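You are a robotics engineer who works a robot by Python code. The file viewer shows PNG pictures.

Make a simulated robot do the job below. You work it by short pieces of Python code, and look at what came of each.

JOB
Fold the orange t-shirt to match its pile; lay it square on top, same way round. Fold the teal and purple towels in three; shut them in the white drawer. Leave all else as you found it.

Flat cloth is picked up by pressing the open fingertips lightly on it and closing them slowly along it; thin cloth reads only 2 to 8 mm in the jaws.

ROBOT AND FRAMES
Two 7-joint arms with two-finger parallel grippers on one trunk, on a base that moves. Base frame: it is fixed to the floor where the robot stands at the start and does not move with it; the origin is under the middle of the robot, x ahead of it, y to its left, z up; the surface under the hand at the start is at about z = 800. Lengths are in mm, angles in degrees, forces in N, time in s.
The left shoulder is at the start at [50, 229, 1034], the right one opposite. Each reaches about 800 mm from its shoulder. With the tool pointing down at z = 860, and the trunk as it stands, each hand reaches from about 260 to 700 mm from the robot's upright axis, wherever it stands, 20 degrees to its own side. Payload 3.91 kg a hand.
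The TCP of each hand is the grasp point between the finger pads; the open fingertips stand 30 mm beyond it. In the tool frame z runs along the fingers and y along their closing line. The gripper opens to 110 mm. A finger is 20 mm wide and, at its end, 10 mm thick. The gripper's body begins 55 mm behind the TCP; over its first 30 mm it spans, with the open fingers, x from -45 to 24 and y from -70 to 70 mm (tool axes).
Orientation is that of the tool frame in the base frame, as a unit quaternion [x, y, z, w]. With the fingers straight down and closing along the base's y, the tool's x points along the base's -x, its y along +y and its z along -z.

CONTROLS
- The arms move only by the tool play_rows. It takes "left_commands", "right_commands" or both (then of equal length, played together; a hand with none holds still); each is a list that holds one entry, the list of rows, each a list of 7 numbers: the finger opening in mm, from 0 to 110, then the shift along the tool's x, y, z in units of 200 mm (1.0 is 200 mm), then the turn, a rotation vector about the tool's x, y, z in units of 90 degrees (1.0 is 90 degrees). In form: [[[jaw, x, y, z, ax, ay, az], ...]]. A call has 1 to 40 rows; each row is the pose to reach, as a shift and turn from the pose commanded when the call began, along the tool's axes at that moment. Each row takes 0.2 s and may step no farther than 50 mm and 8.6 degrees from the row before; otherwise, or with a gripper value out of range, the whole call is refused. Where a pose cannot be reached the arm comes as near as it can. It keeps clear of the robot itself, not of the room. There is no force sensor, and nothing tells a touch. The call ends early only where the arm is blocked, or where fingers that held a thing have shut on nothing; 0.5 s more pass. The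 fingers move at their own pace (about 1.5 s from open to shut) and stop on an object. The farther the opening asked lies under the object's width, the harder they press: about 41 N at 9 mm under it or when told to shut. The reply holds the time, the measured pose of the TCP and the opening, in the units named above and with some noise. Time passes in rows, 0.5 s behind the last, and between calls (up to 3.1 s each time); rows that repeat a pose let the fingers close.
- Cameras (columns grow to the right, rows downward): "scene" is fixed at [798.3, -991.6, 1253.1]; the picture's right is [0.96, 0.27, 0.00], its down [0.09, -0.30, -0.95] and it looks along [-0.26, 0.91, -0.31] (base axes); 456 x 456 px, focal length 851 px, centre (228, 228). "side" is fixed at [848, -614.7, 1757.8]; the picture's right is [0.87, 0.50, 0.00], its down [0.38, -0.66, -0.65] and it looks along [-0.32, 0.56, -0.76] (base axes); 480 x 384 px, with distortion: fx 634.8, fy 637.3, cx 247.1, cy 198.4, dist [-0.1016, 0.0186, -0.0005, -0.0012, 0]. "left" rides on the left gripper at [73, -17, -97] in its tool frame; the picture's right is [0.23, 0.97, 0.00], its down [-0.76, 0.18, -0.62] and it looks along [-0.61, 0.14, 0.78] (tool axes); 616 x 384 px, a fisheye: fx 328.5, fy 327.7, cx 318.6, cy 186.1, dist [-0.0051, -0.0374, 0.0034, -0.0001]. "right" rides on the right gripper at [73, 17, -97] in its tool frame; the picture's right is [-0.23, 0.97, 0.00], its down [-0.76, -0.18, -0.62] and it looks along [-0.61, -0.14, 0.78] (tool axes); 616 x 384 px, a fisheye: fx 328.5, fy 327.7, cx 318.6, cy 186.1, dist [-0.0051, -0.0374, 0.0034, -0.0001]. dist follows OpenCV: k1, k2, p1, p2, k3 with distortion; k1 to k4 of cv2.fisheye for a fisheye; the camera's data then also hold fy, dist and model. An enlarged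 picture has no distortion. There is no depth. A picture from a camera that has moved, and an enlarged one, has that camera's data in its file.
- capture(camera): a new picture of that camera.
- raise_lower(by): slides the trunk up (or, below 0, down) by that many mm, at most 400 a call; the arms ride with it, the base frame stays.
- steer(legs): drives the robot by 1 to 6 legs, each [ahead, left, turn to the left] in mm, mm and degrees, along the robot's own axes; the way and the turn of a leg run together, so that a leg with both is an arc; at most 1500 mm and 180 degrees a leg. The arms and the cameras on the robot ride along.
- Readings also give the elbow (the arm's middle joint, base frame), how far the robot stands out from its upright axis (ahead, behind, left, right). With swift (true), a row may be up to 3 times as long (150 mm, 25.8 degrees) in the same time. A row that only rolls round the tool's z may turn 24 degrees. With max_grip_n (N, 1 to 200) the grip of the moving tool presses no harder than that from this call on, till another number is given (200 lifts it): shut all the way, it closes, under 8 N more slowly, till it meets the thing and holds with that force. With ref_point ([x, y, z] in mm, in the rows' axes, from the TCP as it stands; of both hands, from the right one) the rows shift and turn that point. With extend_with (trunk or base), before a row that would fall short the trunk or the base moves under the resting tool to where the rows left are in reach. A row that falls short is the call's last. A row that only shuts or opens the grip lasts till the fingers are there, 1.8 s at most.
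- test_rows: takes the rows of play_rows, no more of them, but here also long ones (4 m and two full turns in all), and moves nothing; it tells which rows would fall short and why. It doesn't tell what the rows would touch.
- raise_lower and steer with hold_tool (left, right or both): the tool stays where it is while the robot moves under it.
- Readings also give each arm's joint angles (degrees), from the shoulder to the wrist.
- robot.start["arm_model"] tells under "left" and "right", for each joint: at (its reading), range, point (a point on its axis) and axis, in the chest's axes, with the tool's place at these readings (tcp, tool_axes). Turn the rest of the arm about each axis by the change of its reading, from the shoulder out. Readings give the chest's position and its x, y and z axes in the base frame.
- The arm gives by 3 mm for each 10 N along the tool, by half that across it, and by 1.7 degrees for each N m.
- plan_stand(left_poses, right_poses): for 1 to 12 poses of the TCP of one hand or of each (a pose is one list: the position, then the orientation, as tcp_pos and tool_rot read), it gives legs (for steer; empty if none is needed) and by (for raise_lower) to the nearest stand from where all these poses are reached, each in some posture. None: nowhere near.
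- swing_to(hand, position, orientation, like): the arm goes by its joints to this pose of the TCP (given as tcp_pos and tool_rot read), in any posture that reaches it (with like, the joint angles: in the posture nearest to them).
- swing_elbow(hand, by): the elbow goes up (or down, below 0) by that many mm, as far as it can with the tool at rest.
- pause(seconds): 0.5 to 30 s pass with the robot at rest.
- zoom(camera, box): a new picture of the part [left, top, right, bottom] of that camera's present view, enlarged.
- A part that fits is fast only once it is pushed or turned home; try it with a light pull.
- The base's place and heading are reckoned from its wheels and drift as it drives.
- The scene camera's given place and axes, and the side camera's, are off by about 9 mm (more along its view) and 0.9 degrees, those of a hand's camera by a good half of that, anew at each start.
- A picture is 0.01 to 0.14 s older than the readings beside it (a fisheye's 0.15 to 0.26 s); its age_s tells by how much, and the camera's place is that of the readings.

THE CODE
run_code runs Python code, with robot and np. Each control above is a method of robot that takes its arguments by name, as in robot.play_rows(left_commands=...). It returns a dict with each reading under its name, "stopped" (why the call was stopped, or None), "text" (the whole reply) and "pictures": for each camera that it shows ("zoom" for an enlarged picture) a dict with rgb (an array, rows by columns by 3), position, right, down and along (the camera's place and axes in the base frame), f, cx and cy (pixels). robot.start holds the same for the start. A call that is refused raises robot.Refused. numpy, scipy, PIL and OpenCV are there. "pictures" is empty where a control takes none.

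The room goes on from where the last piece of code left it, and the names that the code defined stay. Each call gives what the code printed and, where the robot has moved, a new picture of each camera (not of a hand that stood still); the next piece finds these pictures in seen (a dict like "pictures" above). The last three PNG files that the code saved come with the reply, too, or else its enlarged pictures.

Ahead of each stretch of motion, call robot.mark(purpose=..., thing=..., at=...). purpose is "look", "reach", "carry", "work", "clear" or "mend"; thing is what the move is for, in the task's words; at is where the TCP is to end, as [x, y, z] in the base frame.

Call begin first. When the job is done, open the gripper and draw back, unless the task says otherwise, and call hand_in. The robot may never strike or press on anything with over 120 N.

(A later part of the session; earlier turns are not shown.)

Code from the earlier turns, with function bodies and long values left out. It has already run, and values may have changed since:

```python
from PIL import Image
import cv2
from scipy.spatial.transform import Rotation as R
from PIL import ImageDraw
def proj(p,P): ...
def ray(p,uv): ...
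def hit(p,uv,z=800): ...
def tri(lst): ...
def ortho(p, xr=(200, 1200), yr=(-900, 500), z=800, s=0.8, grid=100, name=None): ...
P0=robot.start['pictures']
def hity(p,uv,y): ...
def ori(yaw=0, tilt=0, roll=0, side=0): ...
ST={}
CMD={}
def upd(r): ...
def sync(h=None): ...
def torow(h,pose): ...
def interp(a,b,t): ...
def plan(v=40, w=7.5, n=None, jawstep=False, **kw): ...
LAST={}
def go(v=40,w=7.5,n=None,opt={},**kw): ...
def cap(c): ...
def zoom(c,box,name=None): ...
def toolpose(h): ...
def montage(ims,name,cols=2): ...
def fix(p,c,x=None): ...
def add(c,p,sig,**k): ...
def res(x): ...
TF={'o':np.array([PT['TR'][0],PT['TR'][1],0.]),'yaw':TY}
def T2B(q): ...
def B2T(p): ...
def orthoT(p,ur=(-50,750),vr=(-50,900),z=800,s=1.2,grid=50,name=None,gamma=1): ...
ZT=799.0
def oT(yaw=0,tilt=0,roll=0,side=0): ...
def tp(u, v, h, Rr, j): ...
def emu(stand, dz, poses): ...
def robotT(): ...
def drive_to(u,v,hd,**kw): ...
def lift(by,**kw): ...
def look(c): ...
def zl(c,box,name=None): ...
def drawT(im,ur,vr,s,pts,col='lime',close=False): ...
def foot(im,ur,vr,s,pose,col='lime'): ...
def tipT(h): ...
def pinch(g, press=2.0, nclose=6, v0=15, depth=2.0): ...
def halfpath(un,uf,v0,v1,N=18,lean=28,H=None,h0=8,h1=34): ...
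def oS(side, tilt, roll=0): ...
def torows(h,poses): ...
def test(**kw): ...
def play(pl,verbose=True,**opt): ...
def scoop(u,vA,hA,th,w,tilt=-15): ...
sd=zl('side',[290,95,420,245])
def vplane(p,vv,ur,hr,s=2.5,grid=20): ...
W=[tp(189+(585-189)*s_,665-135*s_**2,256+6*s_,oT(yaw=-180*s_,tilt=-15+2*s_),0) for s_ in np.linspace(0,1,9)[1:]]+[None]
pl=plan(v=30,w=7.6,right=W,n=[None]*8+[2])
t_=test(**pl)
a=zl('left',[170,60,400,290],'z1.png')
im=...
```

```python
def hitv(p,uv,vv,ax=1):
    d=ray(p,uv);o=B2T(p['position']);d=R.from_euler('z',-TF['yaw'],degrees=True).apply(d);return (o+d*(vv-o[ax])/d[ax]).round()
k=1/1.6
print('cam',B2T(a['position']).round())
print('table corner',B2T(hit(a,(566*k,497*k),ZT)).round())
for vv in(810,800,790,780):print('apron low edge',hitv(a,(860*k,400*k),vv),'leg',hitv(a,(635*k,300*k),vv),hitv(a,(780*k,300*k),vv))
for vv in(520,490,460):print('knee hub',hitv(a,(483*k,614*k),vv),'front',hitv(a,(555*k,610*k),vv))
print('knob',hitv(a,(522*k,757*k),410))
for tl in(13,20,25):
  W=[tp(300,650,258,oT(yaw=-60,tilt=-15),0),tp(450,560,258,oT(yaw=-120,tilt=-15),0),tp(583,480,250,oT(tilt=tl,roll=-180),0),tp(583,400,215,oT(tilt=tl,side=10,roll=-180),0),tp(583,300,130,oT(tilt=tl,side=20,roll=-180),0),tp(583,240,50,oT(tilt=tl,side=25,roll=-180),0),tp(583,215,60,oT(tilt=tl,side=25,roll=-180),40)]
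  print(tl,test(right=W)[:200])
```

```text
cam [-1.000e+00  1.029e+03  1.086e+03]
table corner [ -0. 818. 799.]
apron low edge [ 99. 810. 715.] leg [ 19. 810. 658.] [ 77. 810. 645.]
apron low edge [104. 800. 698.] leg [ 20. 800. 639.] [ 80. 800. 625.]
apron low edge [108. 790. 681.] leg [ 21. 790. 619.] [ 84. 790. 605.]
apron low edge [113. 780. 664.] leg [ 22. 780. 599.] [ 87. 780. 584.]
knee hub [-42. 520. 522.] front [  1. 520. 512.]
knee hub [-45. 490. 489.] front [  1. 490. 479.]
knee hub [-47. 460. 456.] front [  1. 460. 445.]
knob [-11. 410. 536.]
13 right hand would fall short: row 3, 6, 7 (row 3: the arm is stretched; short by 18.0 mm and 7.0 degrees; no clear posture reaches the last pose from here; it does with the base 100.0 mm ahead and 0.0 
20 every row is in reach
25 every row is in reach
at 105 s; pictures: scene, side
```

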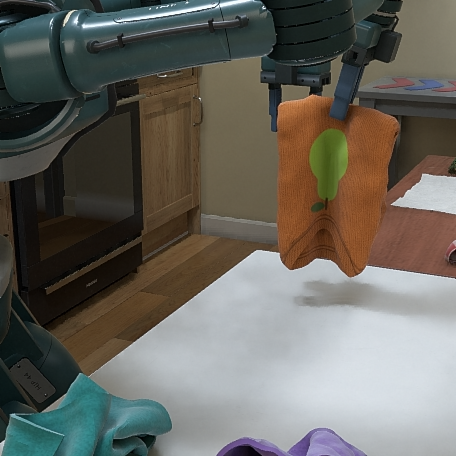

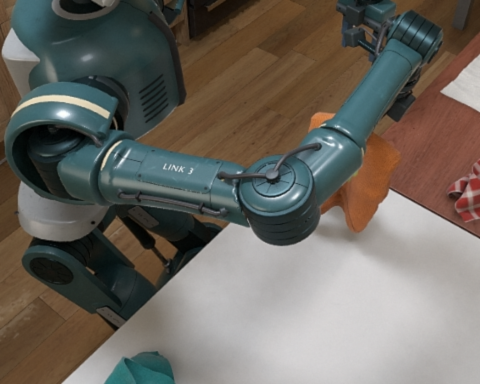

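```python
print('knob',[B2T(q).round() if i==0 else q for i,q in enumerate(tri([(a,(522*k,757*k)),(fix(P0['right'],'right'),(381,58))]))])
W=[tp(187+(570-187)*s_,667-182*s_,255,oT(yaw=-180*s_,tilt=-15-4*s_),0) for s_ in np.linspace(0,1,9)[1:]]+[None]
pl=plan(v=30,w=7.6,right=W,n=[None]*8+[3]);t_=test(**pl);print(len(pl['right']),t_)
if t_.startswith('every'):
    play(pl)
    A=zl('right',[0,0,616,300],'z1.png')
    orthoT(look('right'),(380,760),(130,600),z=828,s=2.2,grid=20,name='o.png')
```

```text
knob [array([ 21., 437., 575.]), [33.8, 33.8]]
28 every row is in reach
right tip [570.3 483.8 254.7] err [ 0.1 -1.  -0.3] 0.5 open 5.2 J [102.9, 31.1, -97.4, 34.8, -94.9, 83.7, 37.3]
t 110.6
at 111 s; pictures: scene, right, side, z1.png, o.png
```

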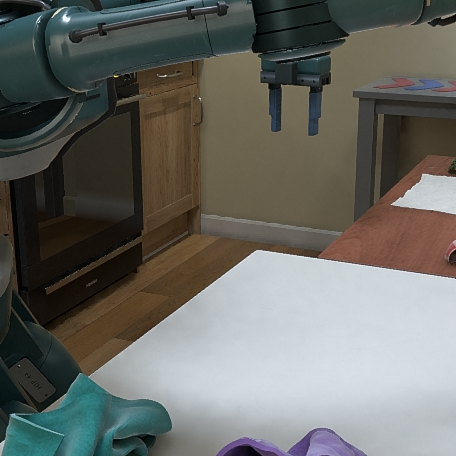

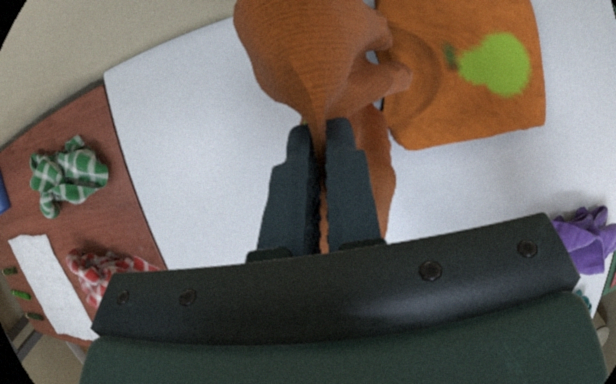

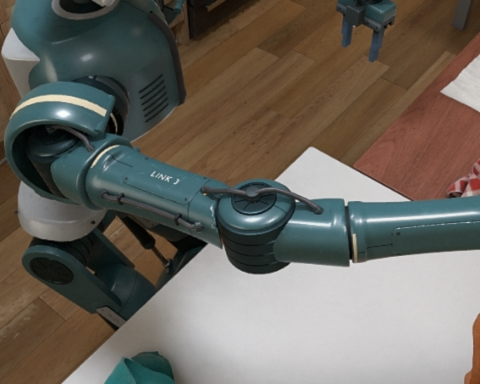

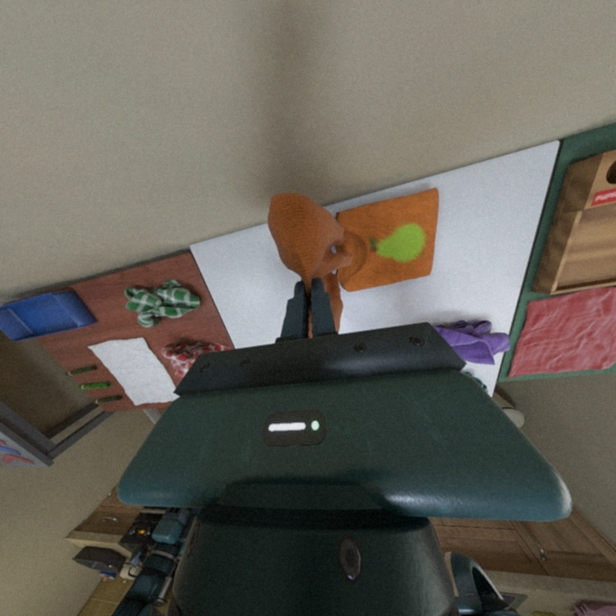

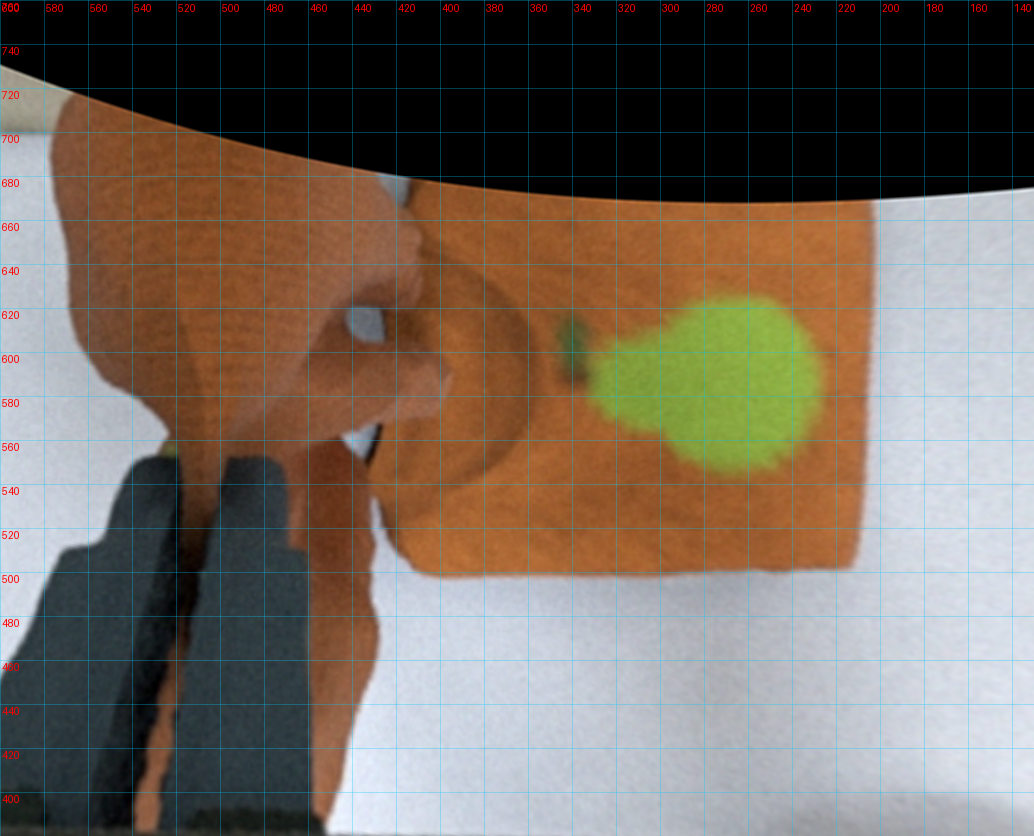

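```python
A=zl('right',[330,0,580,200],'z1.png');Bz=zl('right',[60,20,200,140]);Cz=zl('right',[520,0,616,60])
montage([Image.fromarray(q['rgb']) for q in(Bz,Cz)],'z2.png')
Wz=zl('right',[200,0,616,300]);orthoT(Wz,(380,760),(-60,900),z=799,s=1.4,grid=20,name='o.png')
```

```text
at 113 s; pictures: z1.png, z2.png, o.png
```

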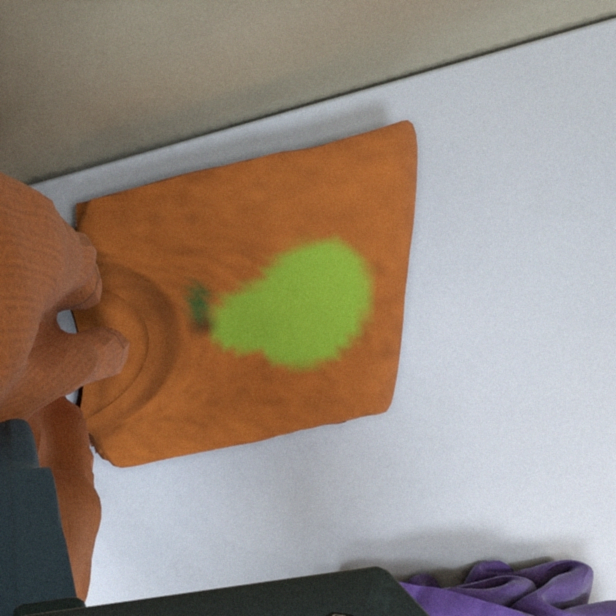

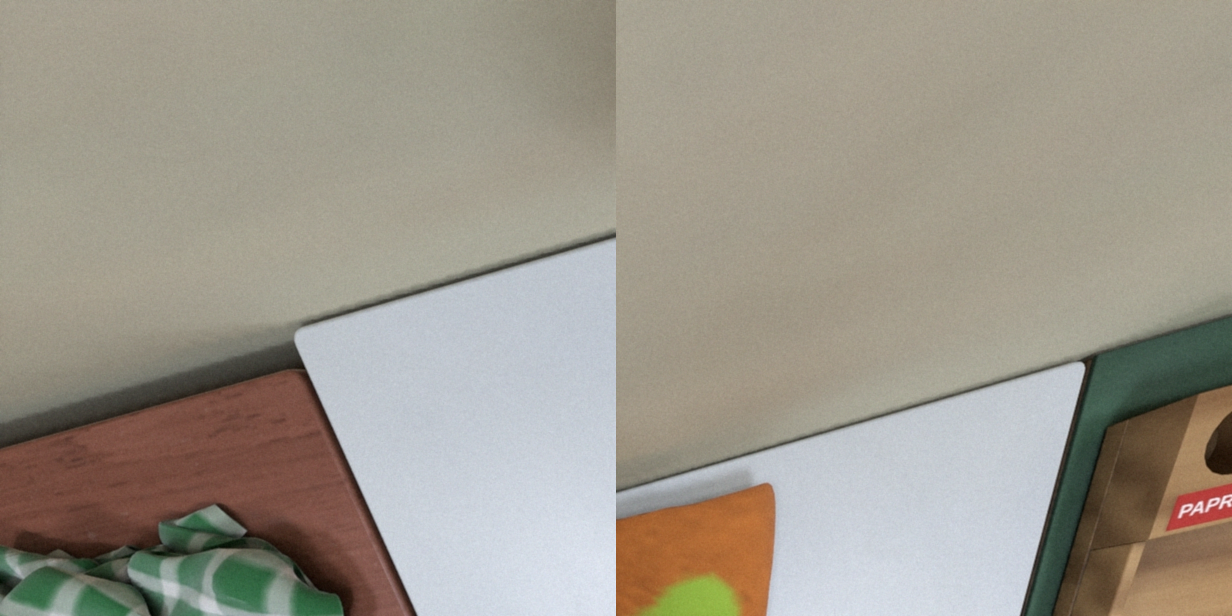

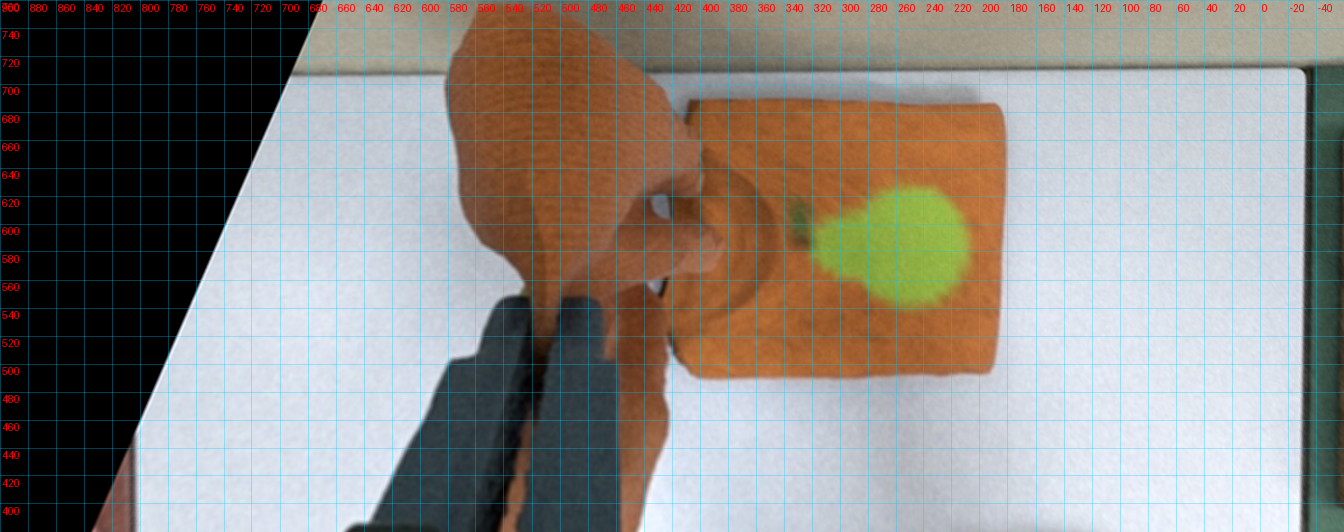

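```python
print('cam',B2T(A['position']).round())
for z in(799,803,806,810):
    q1=B2T(hit(Bz,(293,328),z));q2=B2T(hit(Cz,(471,360),z));print(z,q1.round(),q2.round(),np.linalg.norm(q1-q2).round())
for z in(828,835,842):
    print(z,[B2T(hit(A,uv,z))[:2].round() for uv in[(414,121),(390,410),(115,466),(78,204),(374,298),(210,325)]])
ims=[]
for c,box in(('scene',[240,50,350,150]),('side',[310,0,420,80])):
    Z=zl(c,box);im=Image.fromarray(Z['rgb']);d=ImageDraw.Draw(im);p,Rr=toolpose('left');j=ST['left_opening']/2+1
    for sy in(-1,1):
        pts=[p+Rr.apply(q) for q in [(-10,j*sy,0),(-10,j*sy,30),(10,j*sy,30),(10,j*sy,0)]]
        d.line([tuple(q) for q in proj(Z,pts)],fill='red')
    ims.append(im)
montage(ims,'z1.png')
```

```text
cam [ 598.  471. 1202.]
799 [706. 802. 799.] [711. -32. 799.] 835.0
803 [705. 799. 803.] [709. -27. 803.] 826.0
806 [704. 796. 806.] [709. -24. 806.] 820.0
810 [703. 793. 810.] [707. -19. 810.] 812.0
828 [array([678., 205.]), array([501., 210.]), array([499., 410.]), array([682., 411.]), array([581., 224.]), array([587., 332.])]
835 [array([677., 210.]), array([503., 215.]), array([501., 411.]), array([680., 413.]), array([581., 229.]), array([588., 335.])]
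842 [array([675., 215.]), array([505., 220.]), array([503., 412.]), array([679., 414.]), array([582., 234.]), array([588., 337.])]
at 113 s; pictures: z1.png
```

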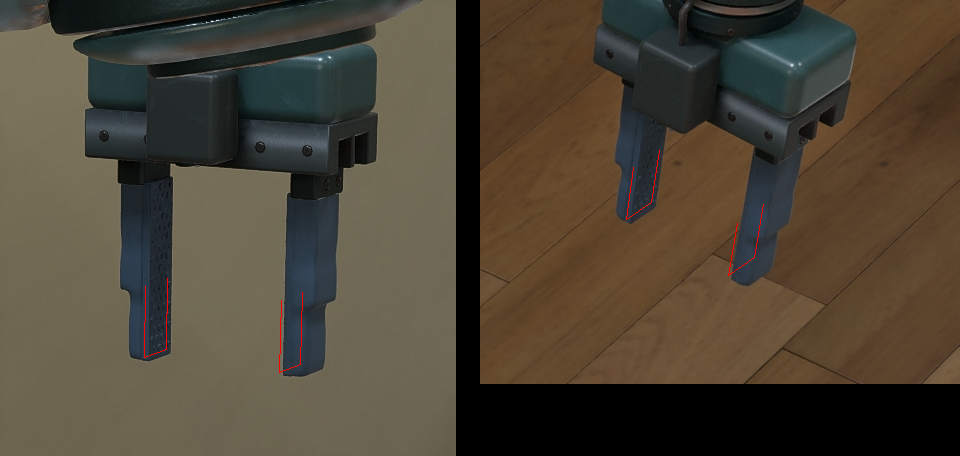

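```python
def pp(u,v,h,sd,tl=20,yw=0,j=0): return tp(u,v,h,oT(yaw=yw,tilt=tl,side=sd,roll=-180),j)
W=[pp(566,515,240,0,21),pp(566,518,218,0,21),pp(574,470,212,3),pp(580,420,202,8),pp(584,380,182,12,19),pp(585,338,145,18,19),None]
W2=[pp(586,297,105,24),pp(586,265,72,28),pp(586,245,55,30),pp(586,235,50,30),pp(586,205,62,30,j=36)]
pl=plan(v=16,right=W,n=[None]*6+[2]);t_=test(right=pl['right']+W2);print(t_)
if t_.startswith('every'):
    play(pl);A=zl('right',[100,0,560,300],'z1.png')
    orthoT(A,(420,760),(150,560),z=838,s=2.2,grid=20,name='o.png')
```

```text
right hand would fall short: row 27 (row 27: the arm is stretched; short by 22.0 mm and 0.0 degrees; the last pose is in reach with the trunk moved by -50.0 mm; with extend_with the robot looks for a place from which the rows are in reach)
at 113 s; pictures: scene, side
```

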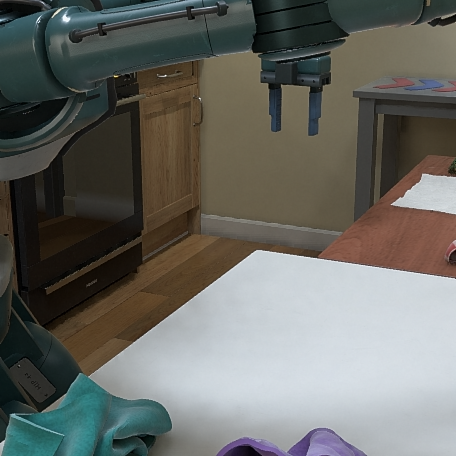

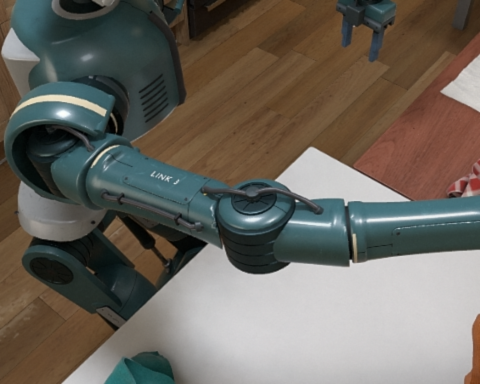

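```python
t_=test(right=pl['right']+W2[:4]+[pp(584,212,66,25,27,j=36)]);print(t_)
if t_.startswith('every'):
    play(pl);A=zl('right',[100,0,560,300],'z1.png')
    orthoT(A,(420,760),(150,560),z=838,s=2.2,grid=20,name='o.png')
```

```text
every row is in reach
right tip [584.9 337.7 145.1] err [-0.2 -0.2  0.1] 0.3 open 5.2 J [89.0, 60.4, -91.2, 49.7, -78.7, 64.1, 17.8]
t 117.3
at 118 s; pictures: scene, right, side, z1.png, o.png
```

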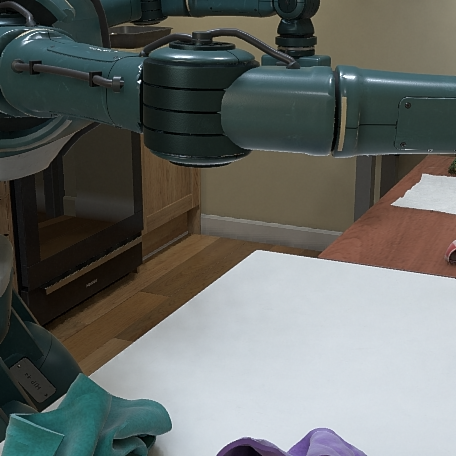

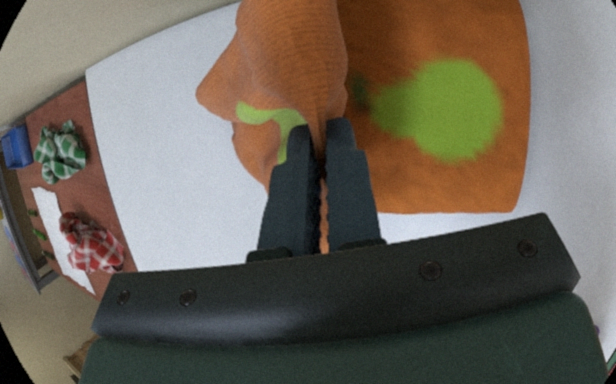

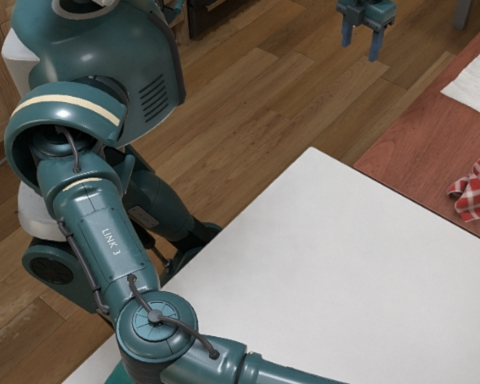

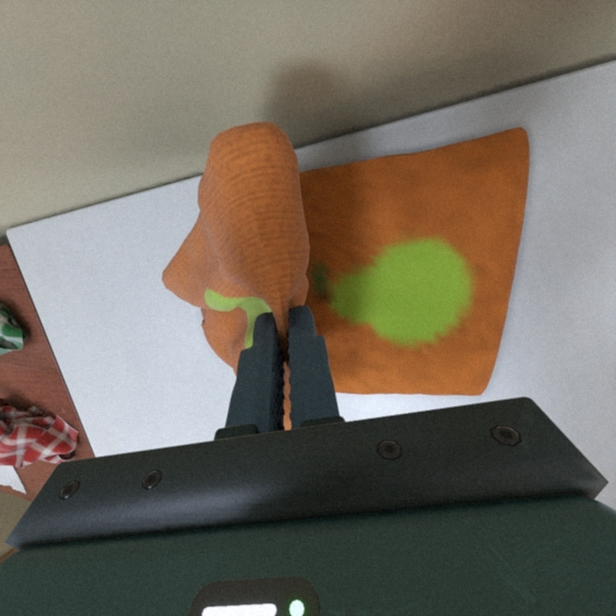

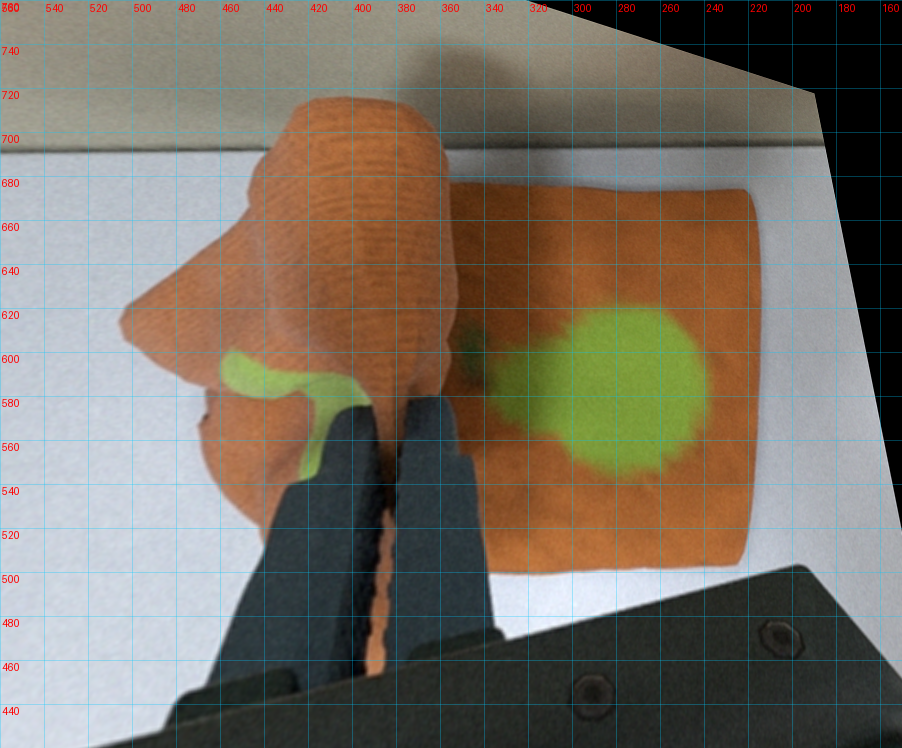

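```python
A2=zl('right',[175,0,385,230]);im=Image.fromarray((255*(A2['rgb']/255.)**0.8).astype(np.uint8));im.resize((1100,1100),Image.LANCZOS).save('z1.png')
print(B2T(A2['position']).round())
B=zl('left',[400,100,616,384],'z2.png');print(B2T(B['position']).round(),proj(look('left'),[T2B([585,430,840]),T2B([585,338,940])]))
```

```text
[ 617.  284. 1082.]
[-1.000e+00  1.029e+03  1.086e+03] [[529.67544681 337.5811396 ]
 [518.23434786 385.70918841]]
at 119 s; pictures: z1.png, z2.png
```

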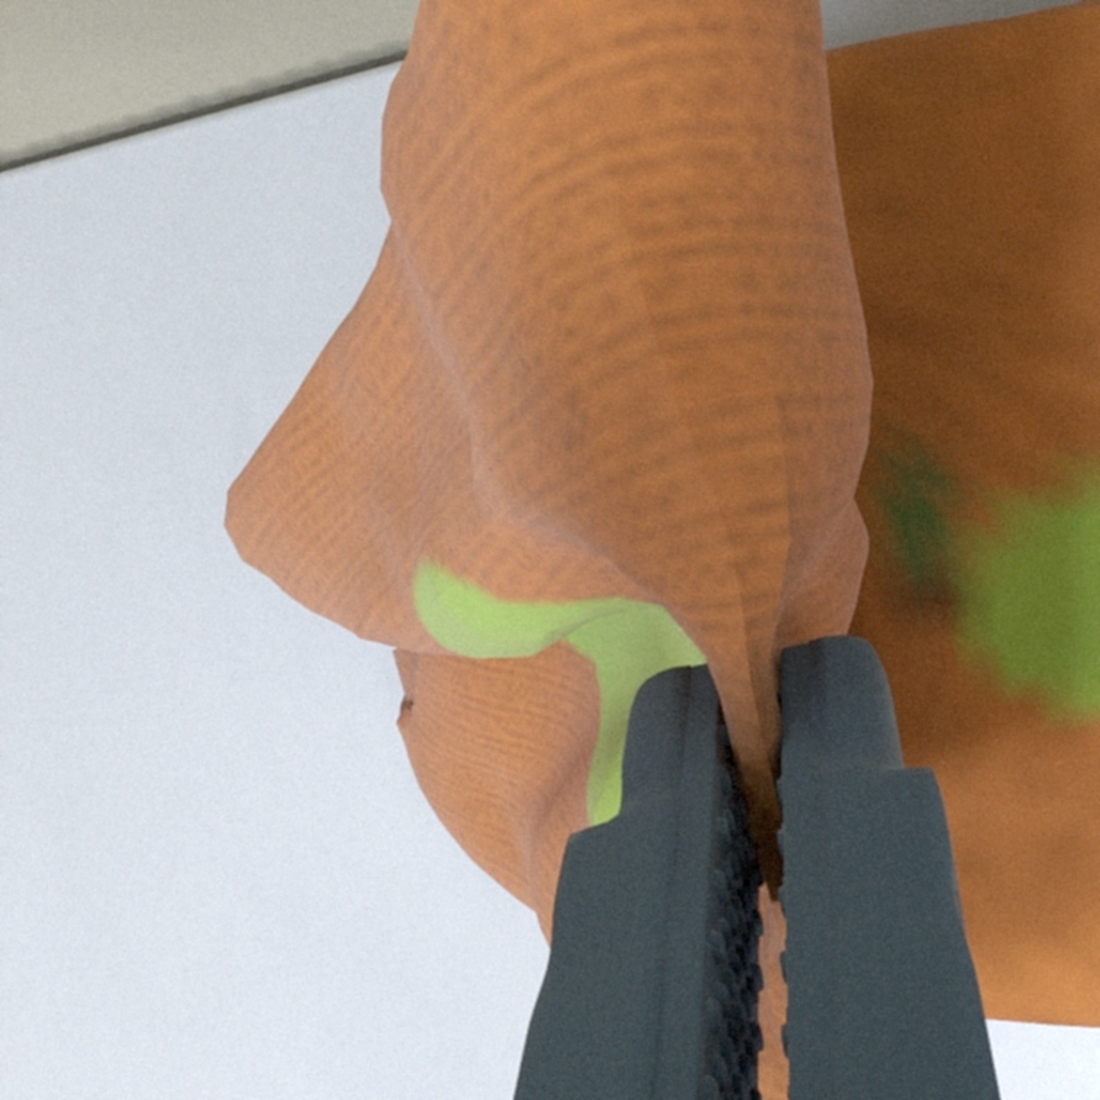

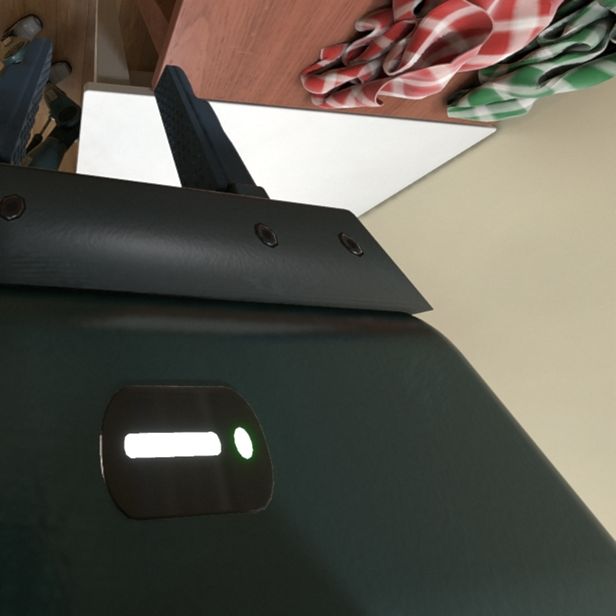

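```python
robot.mark(purpose='look',thing='folded orange t-shirt over its pile',at=list(tp(130,740,170,oT(yaw=-42,tilt=38),110)[0]))
pl=plan(v=35,left=[tp(130,740,170,oT(yaw=-42,tilt=38),110),None],n=[None,2]);t_=test(**pl);print(t_)
if t_.startswith('every'):
    play(pl);c=proj(cap('left'),T2B([585,380,870]));print(c)
    B=zl('left',[c[0]-75,c[1]-75,c[0]+75,c[1]+75]);Image.fromarray(B['rgb'][::-1,::-1]).resize((1000,1000),Image.LANCZOS).save('z1.png')
```

```text
every row is in reach
STOPPED stopped in row 11 (right hand): the arm was blocked; the commanded pose is now the measured one
time_s: 121.0
left_tcp_pos: [578.7, 209.6, 992.7]
left_tool_rot: [0.415, 0.851, -0.139, 0.289]
left_opening: 109.9
left_joint angles: [91.4, 46.7, -94.1, 112.2, 98.3, -50.1, -14.7]
left_elbow: [267.1, 480.0, 1160.9]
right_tcp_pos: [968.2, -284.4, 970.7]
right_tool_rot: [0.973, -0.051, 0.174, -0.14]
right_opening: 5.2
right_joint angles: [88.8, 60.4, -91.3, 49.9, -78.7, 63.9, 17.7]
right_elbow: [605.8, -388.0, 1152.9]
left joints allow a turn about the tool's z of: [150.0, -190.0]
trunk travel left (down, up): [-377.0, 126.0]
robot x, y, heading: [203.0, -39.0, 25.1]
stands out: [620.0, 300.0, 500.0, 630.0]
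chest position: [200.2, -36.9, 1156.4]
chest axes: [[0.9073, 0.4205, 0.0005], [-0.4205, 0.9073, 0.0], [-0.0005, -0.0002, 1.0]]
stopped in row 11 (right hand): the arm was blocked; the commanded pose is now the measured one
[297.70203219 196.53347021]
at 121 s; pictures: scene, left, side, z1.png
```

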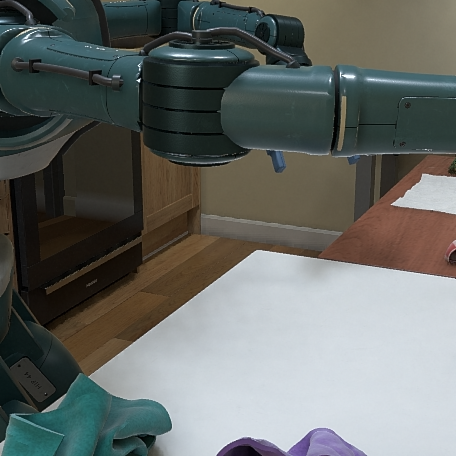

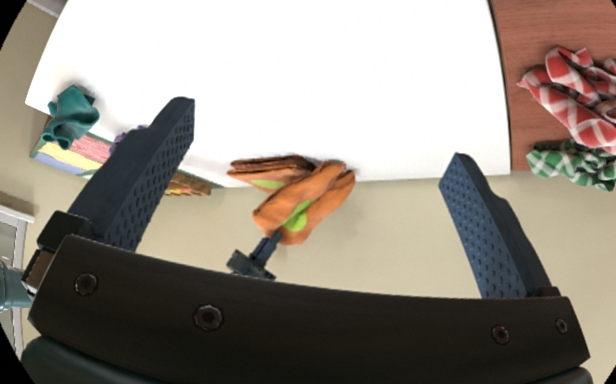

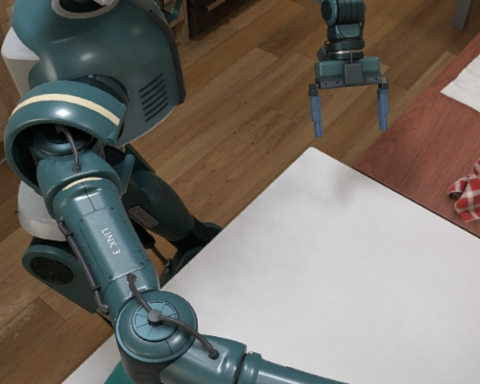

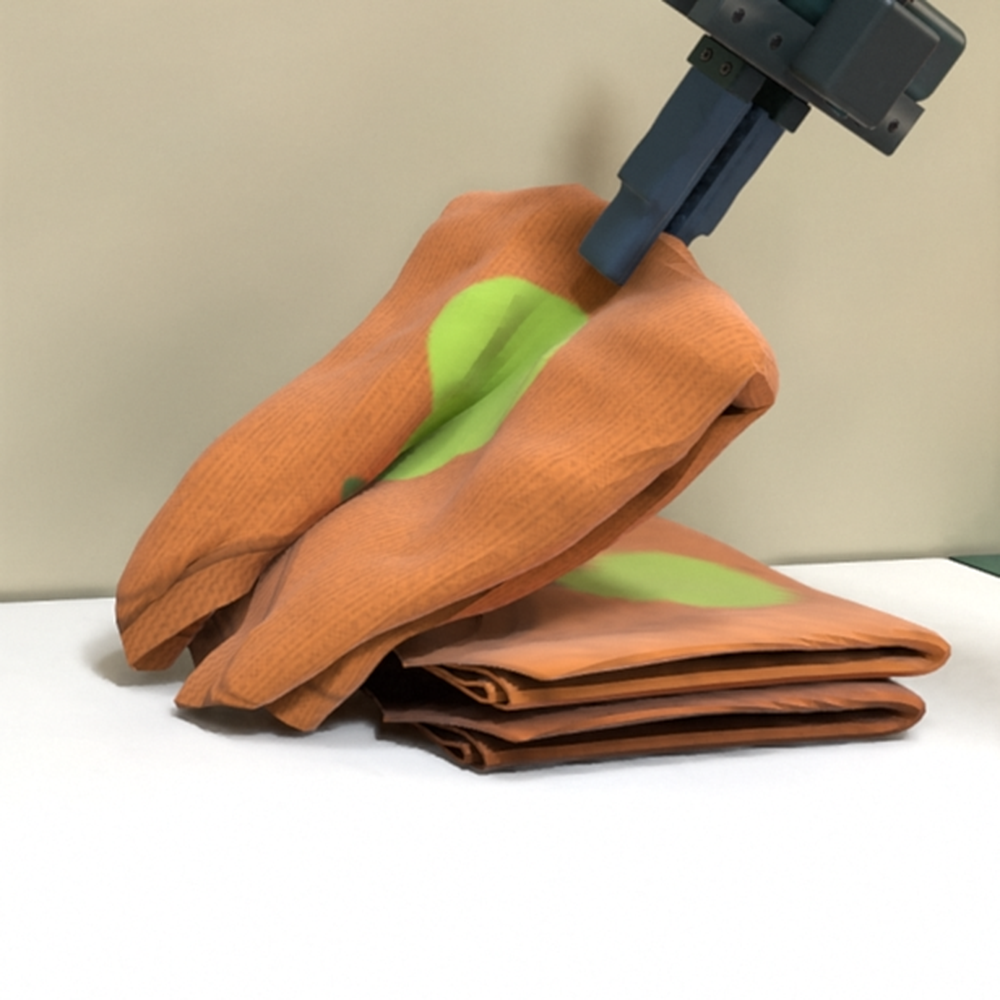

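```python
print(tipT('right'),tipT('left'),robotT(),B2T(ST['chest position']).round(1))
R0f=fix(P0['right'],'right')
for uu in(-20,-11,0,10): print(uu,'right0 knob',hitv(R0f,(381,58),uu,0),'left knob',hitv(a,(522*k,757*k),uu,0))
B1=zl('left',[0,0,200,130]);Image.fromarray((255*(B1['rgb']/255.)**0.6).astype(np.uint8)).resize((1000,1000)).save('z1.png')
B2=zl('left',[200,0,616,60],'z2.png')
```

```text
[584.5 337.6 144.7] [127.5 744.  169.9] [-218.71458853  452.80424617   33.97767597] [-221.8  454.4 1156.4]
-20 right0 knob [-20. 385. 843.] left knob [ -20. -138.   49.]
-11 right0 knob [-11. 390. 811.] left knob [-11. 422. 547.]
0 right0 knob [  0. 397. 772.] left knob [   0. 1107. 1155.]
10 right0 knob [ 10. 403. 737.] left knob [  10. 1729. 1708.]
at 121 s; pictures: z1.png, z2.png
```

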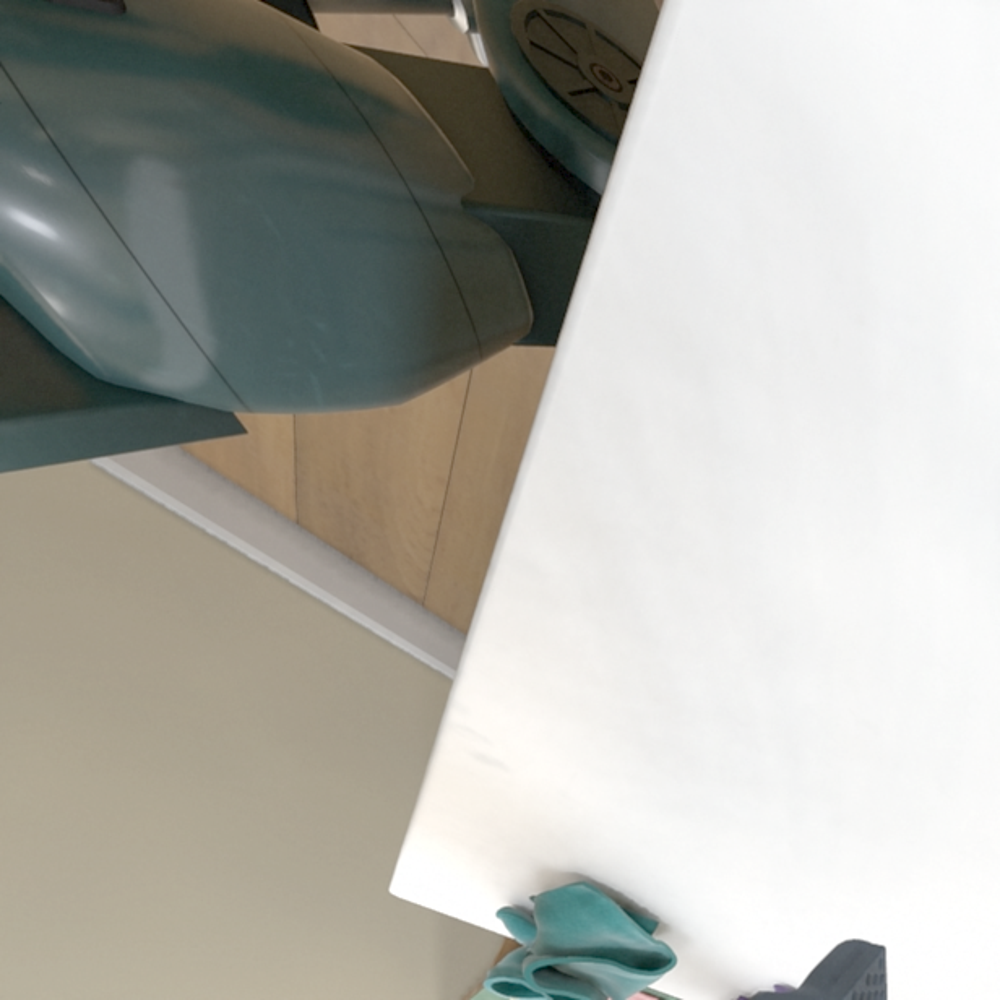

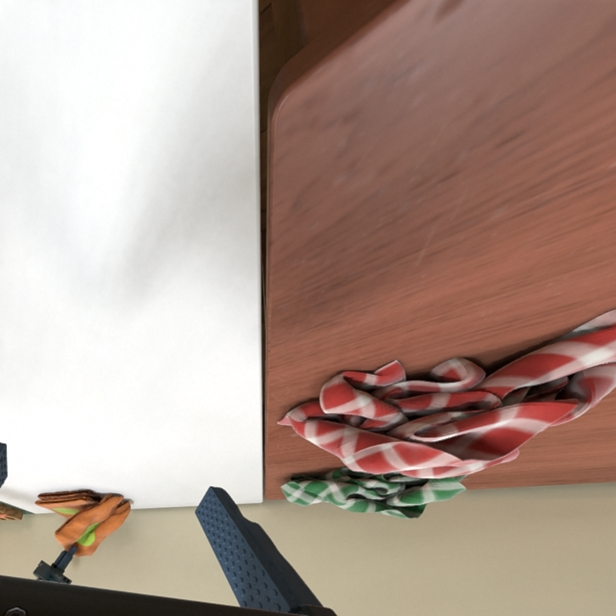

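```python
def unflip(uv,S=1000,n=616): return (n-1-uv[0]*n/S,n-1-uv[1]*n/S)
for nm,uv,z in[('far neck',(130,668),803),('near neck',(177,705),803),('hem corner',(305,730),803),('pile foot NL',(478,772),800),('pile foot NR',(905,735),802),('table BR',(955,557),799)]:
    print(nm,B2T(hit(B,unflip(uv),z)).round())
for nm,uv in[('pile top NL',(520,683)),('pile top NR',(935,645))]: print(nm,hitv(B,unflip(uv),497,0))
print('finger',hitv(B,unflip((600,265)),585,0))
for du in(0,-12):
  for tl,sd in((20,30),(23,27),(25,25)):
    W2=[pp(586,297,108,sd-5,tl-1),pp(586,265,76,sd-2,tl),pp(586,245,60,sd,tl),pp(586,235,55,sd,tl),pp(584,212,70,sd-5,tl+6,j=36)]
    c=robotT();print(du,tl,sd,test(right=emu((c[0]+du,c[1],c[2]),0,W2))[:110])
```

```text
far neck [607. 495. 803.]
near neck [571. 497. 803.]
hem corner [541. 466. 803.]
pile foot NL [503. 425. 800.]
pile foot NR [492. 243. 802.]
table BR [705. -25. 799.]
pile top NL [497. 419. 831.]
pile top NR [497. 231. 834.]
finger [585. 340. 950.]
0 20 30 every row is in reach
0 23 27 every row is in reach
0 25 25 every row is in reach
-12 20 30 right hand would fall short: row 3, 4 (row 3: the arm is stretched; short by 12.0 mm and 1.0 degrees; another 
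-12 23 27 every row is in reach
-12 25 25 every row is in reach
at 121 s; pictures: scene, side
```

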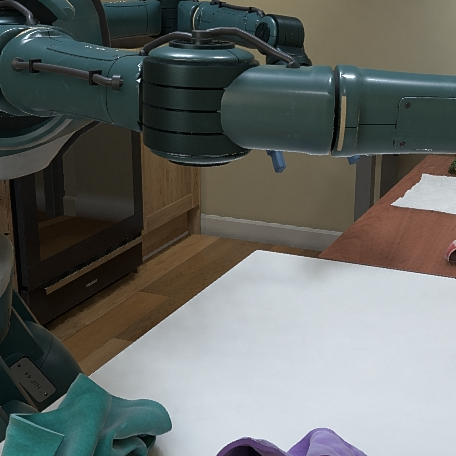

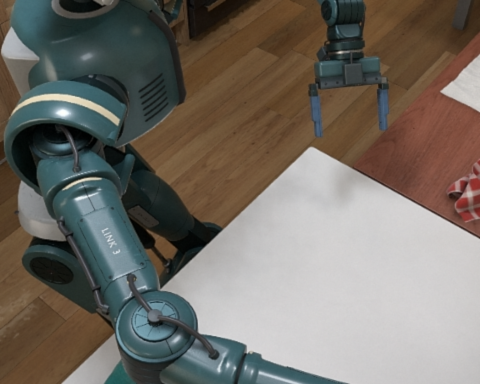

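```python
robot.mark(purpose='mend',thing='folded orange t-shirt: free its collar end',at=list(pp(585,365,222,14,20)[0]))
c=robotT();drive_to(c[0]-12,c[1],c[2],hold_tool='right');CMD['right']=(CMD['right'][0],CMD['right'][1],0)
pl=plan(v=16,right=[pp(584,355,190,16,20),pp(584,365,218,14,20),None],n=[None,None,2]);t_=test(**pl);print(t_)
def sideview(name='z1.png',at=(585,380,880),r=75):
    c=proj(cap('left'),T2B(at));B=zl('left',[c[0]-r,c[1]-r,c[0]+r,c[1]+r]);Image.fromarray(B['rgb'][::-1,::-1]).resize((1000,1000),Image.LANCZOS).save(name);return B
if t_.startswith('every'):
    play(pl);B=sideview(at=(585,380,900),r=80)
```

```text
drive None [-229.5  455.3   33.7] t 122.3
every row is in reach
right tip [583.8 365.4 218.2] err [-0.2  0.4  0.1] 0.2 open 5.2 J [98.1, 54.0, -92.1, 45.6, -85.1, 72.5, 22.3]
t 124.1
at 125 s; pictures: scene, right, left, side, z1.png
```

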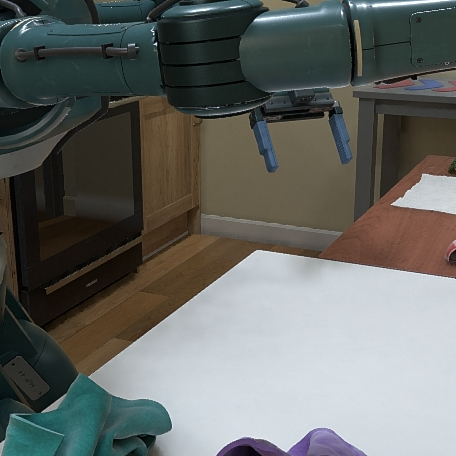

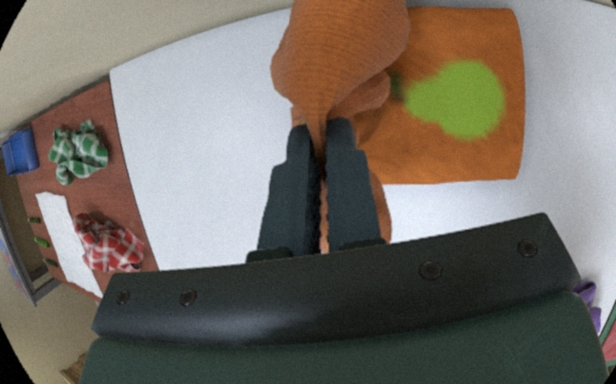

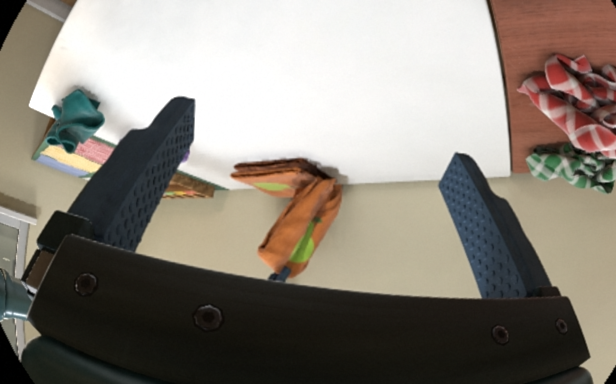

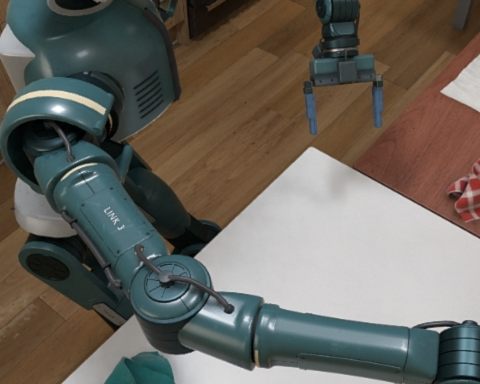

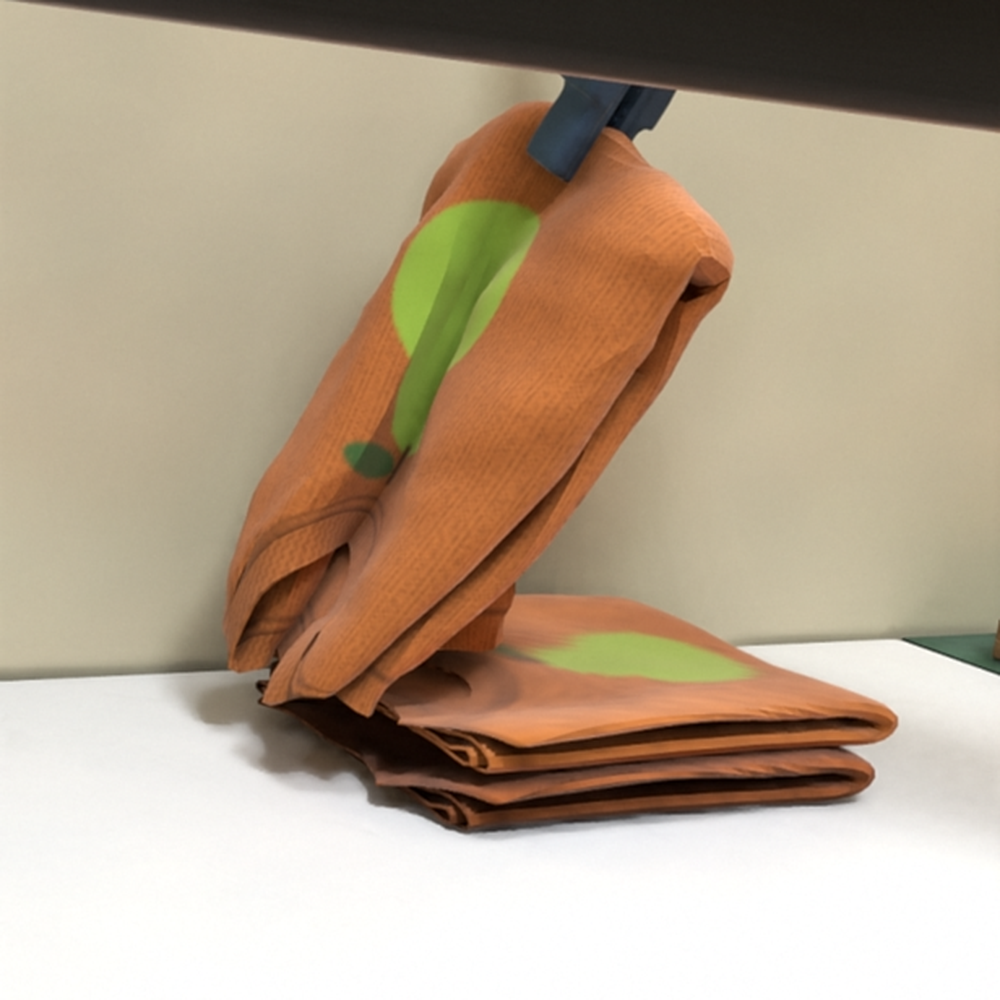

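```python
robot.mark(purpose='carry',thing='folded orange t-shirt onto its pile',at=list(pp(586,235,55,27,23)[0]))
W=[pp(582,385,236,10,21),pp(582,415,234,8,21),pp(583,405,218,10,21),pp(584,365,205,14,20),pp(585,325,178,18,20),pp(585,292,145,22,20),None]
pl=plan(v=14,right=W,n=[None]*6+[2]);t_=test(**pl);print(t_)
if t_.startswith('every'):
    play(pl);B=sideview(at=(585,370,880),r=75)
```

```text
every row is in reach
right tip [585.2 291.9 146. ] err [ 0.2 -0.1  1.1] 0.2 open 5.2 J [85.3, 61.8, -85.4, 40.7, -72.9, 65.7, 4.5]
t 129.5
at 130 s; pictures: scene, right, side, z1.png
```

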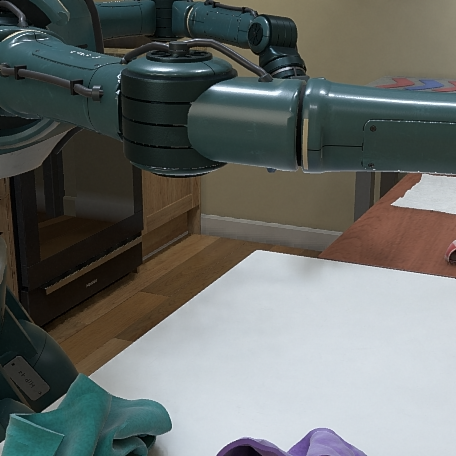

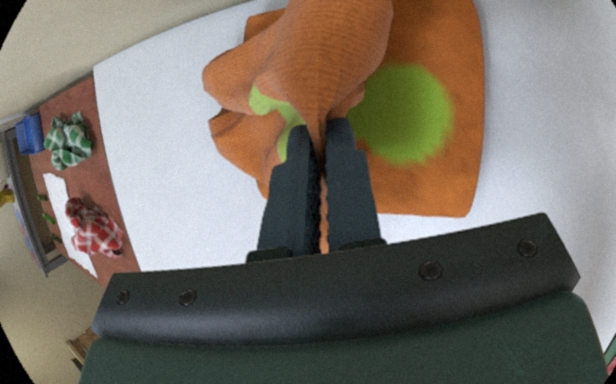

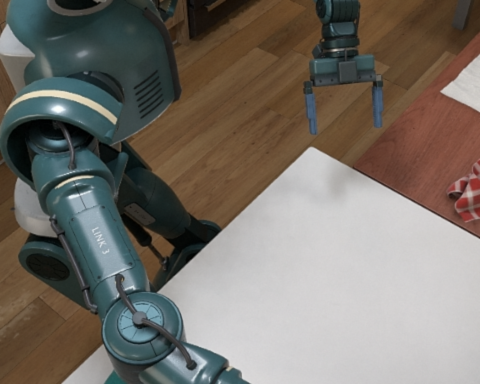

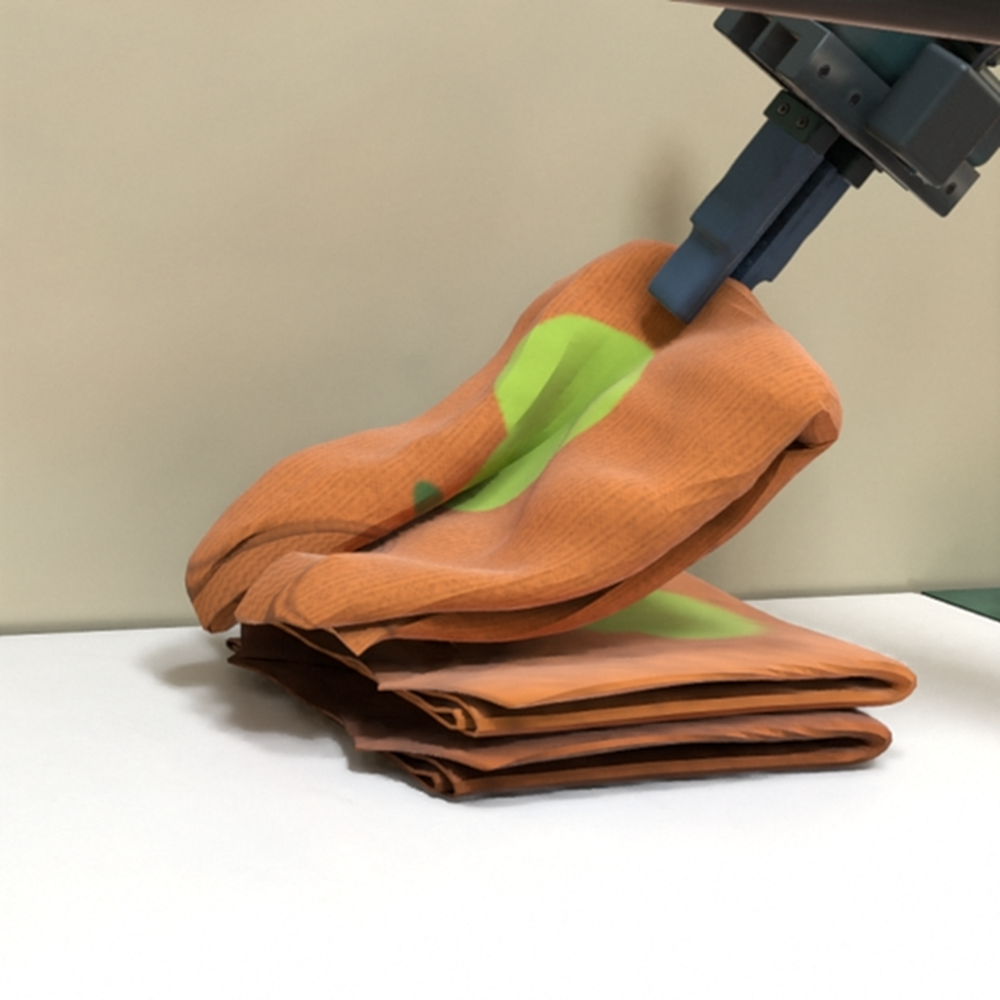

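```python
W=[pp(586,265,108,24,21),pp(586,246,76,26,22),pp(586,236,58,27,23),None]
pl=plan(v=12,right=W,n=[None]*3+[2]);t_=test(**pl);print(t_)
if t_.startswith('every'):
    play(pl);B=sideview(at=(585,340,860),r=72)
    A=zl('right',[100,0,500,300],'z2.png')
```

```text
every row is in reach
right tip [586.  237.2  58.1] err [0.1 1.2 0.1] 0.3 open 5.2 J [69.2, 58.6, -76.7, 22.8, -57.2, 61.3, -20.3]
t 132.6
at 134 s; pictures: scene, right, side, z1.png, z2.png
```

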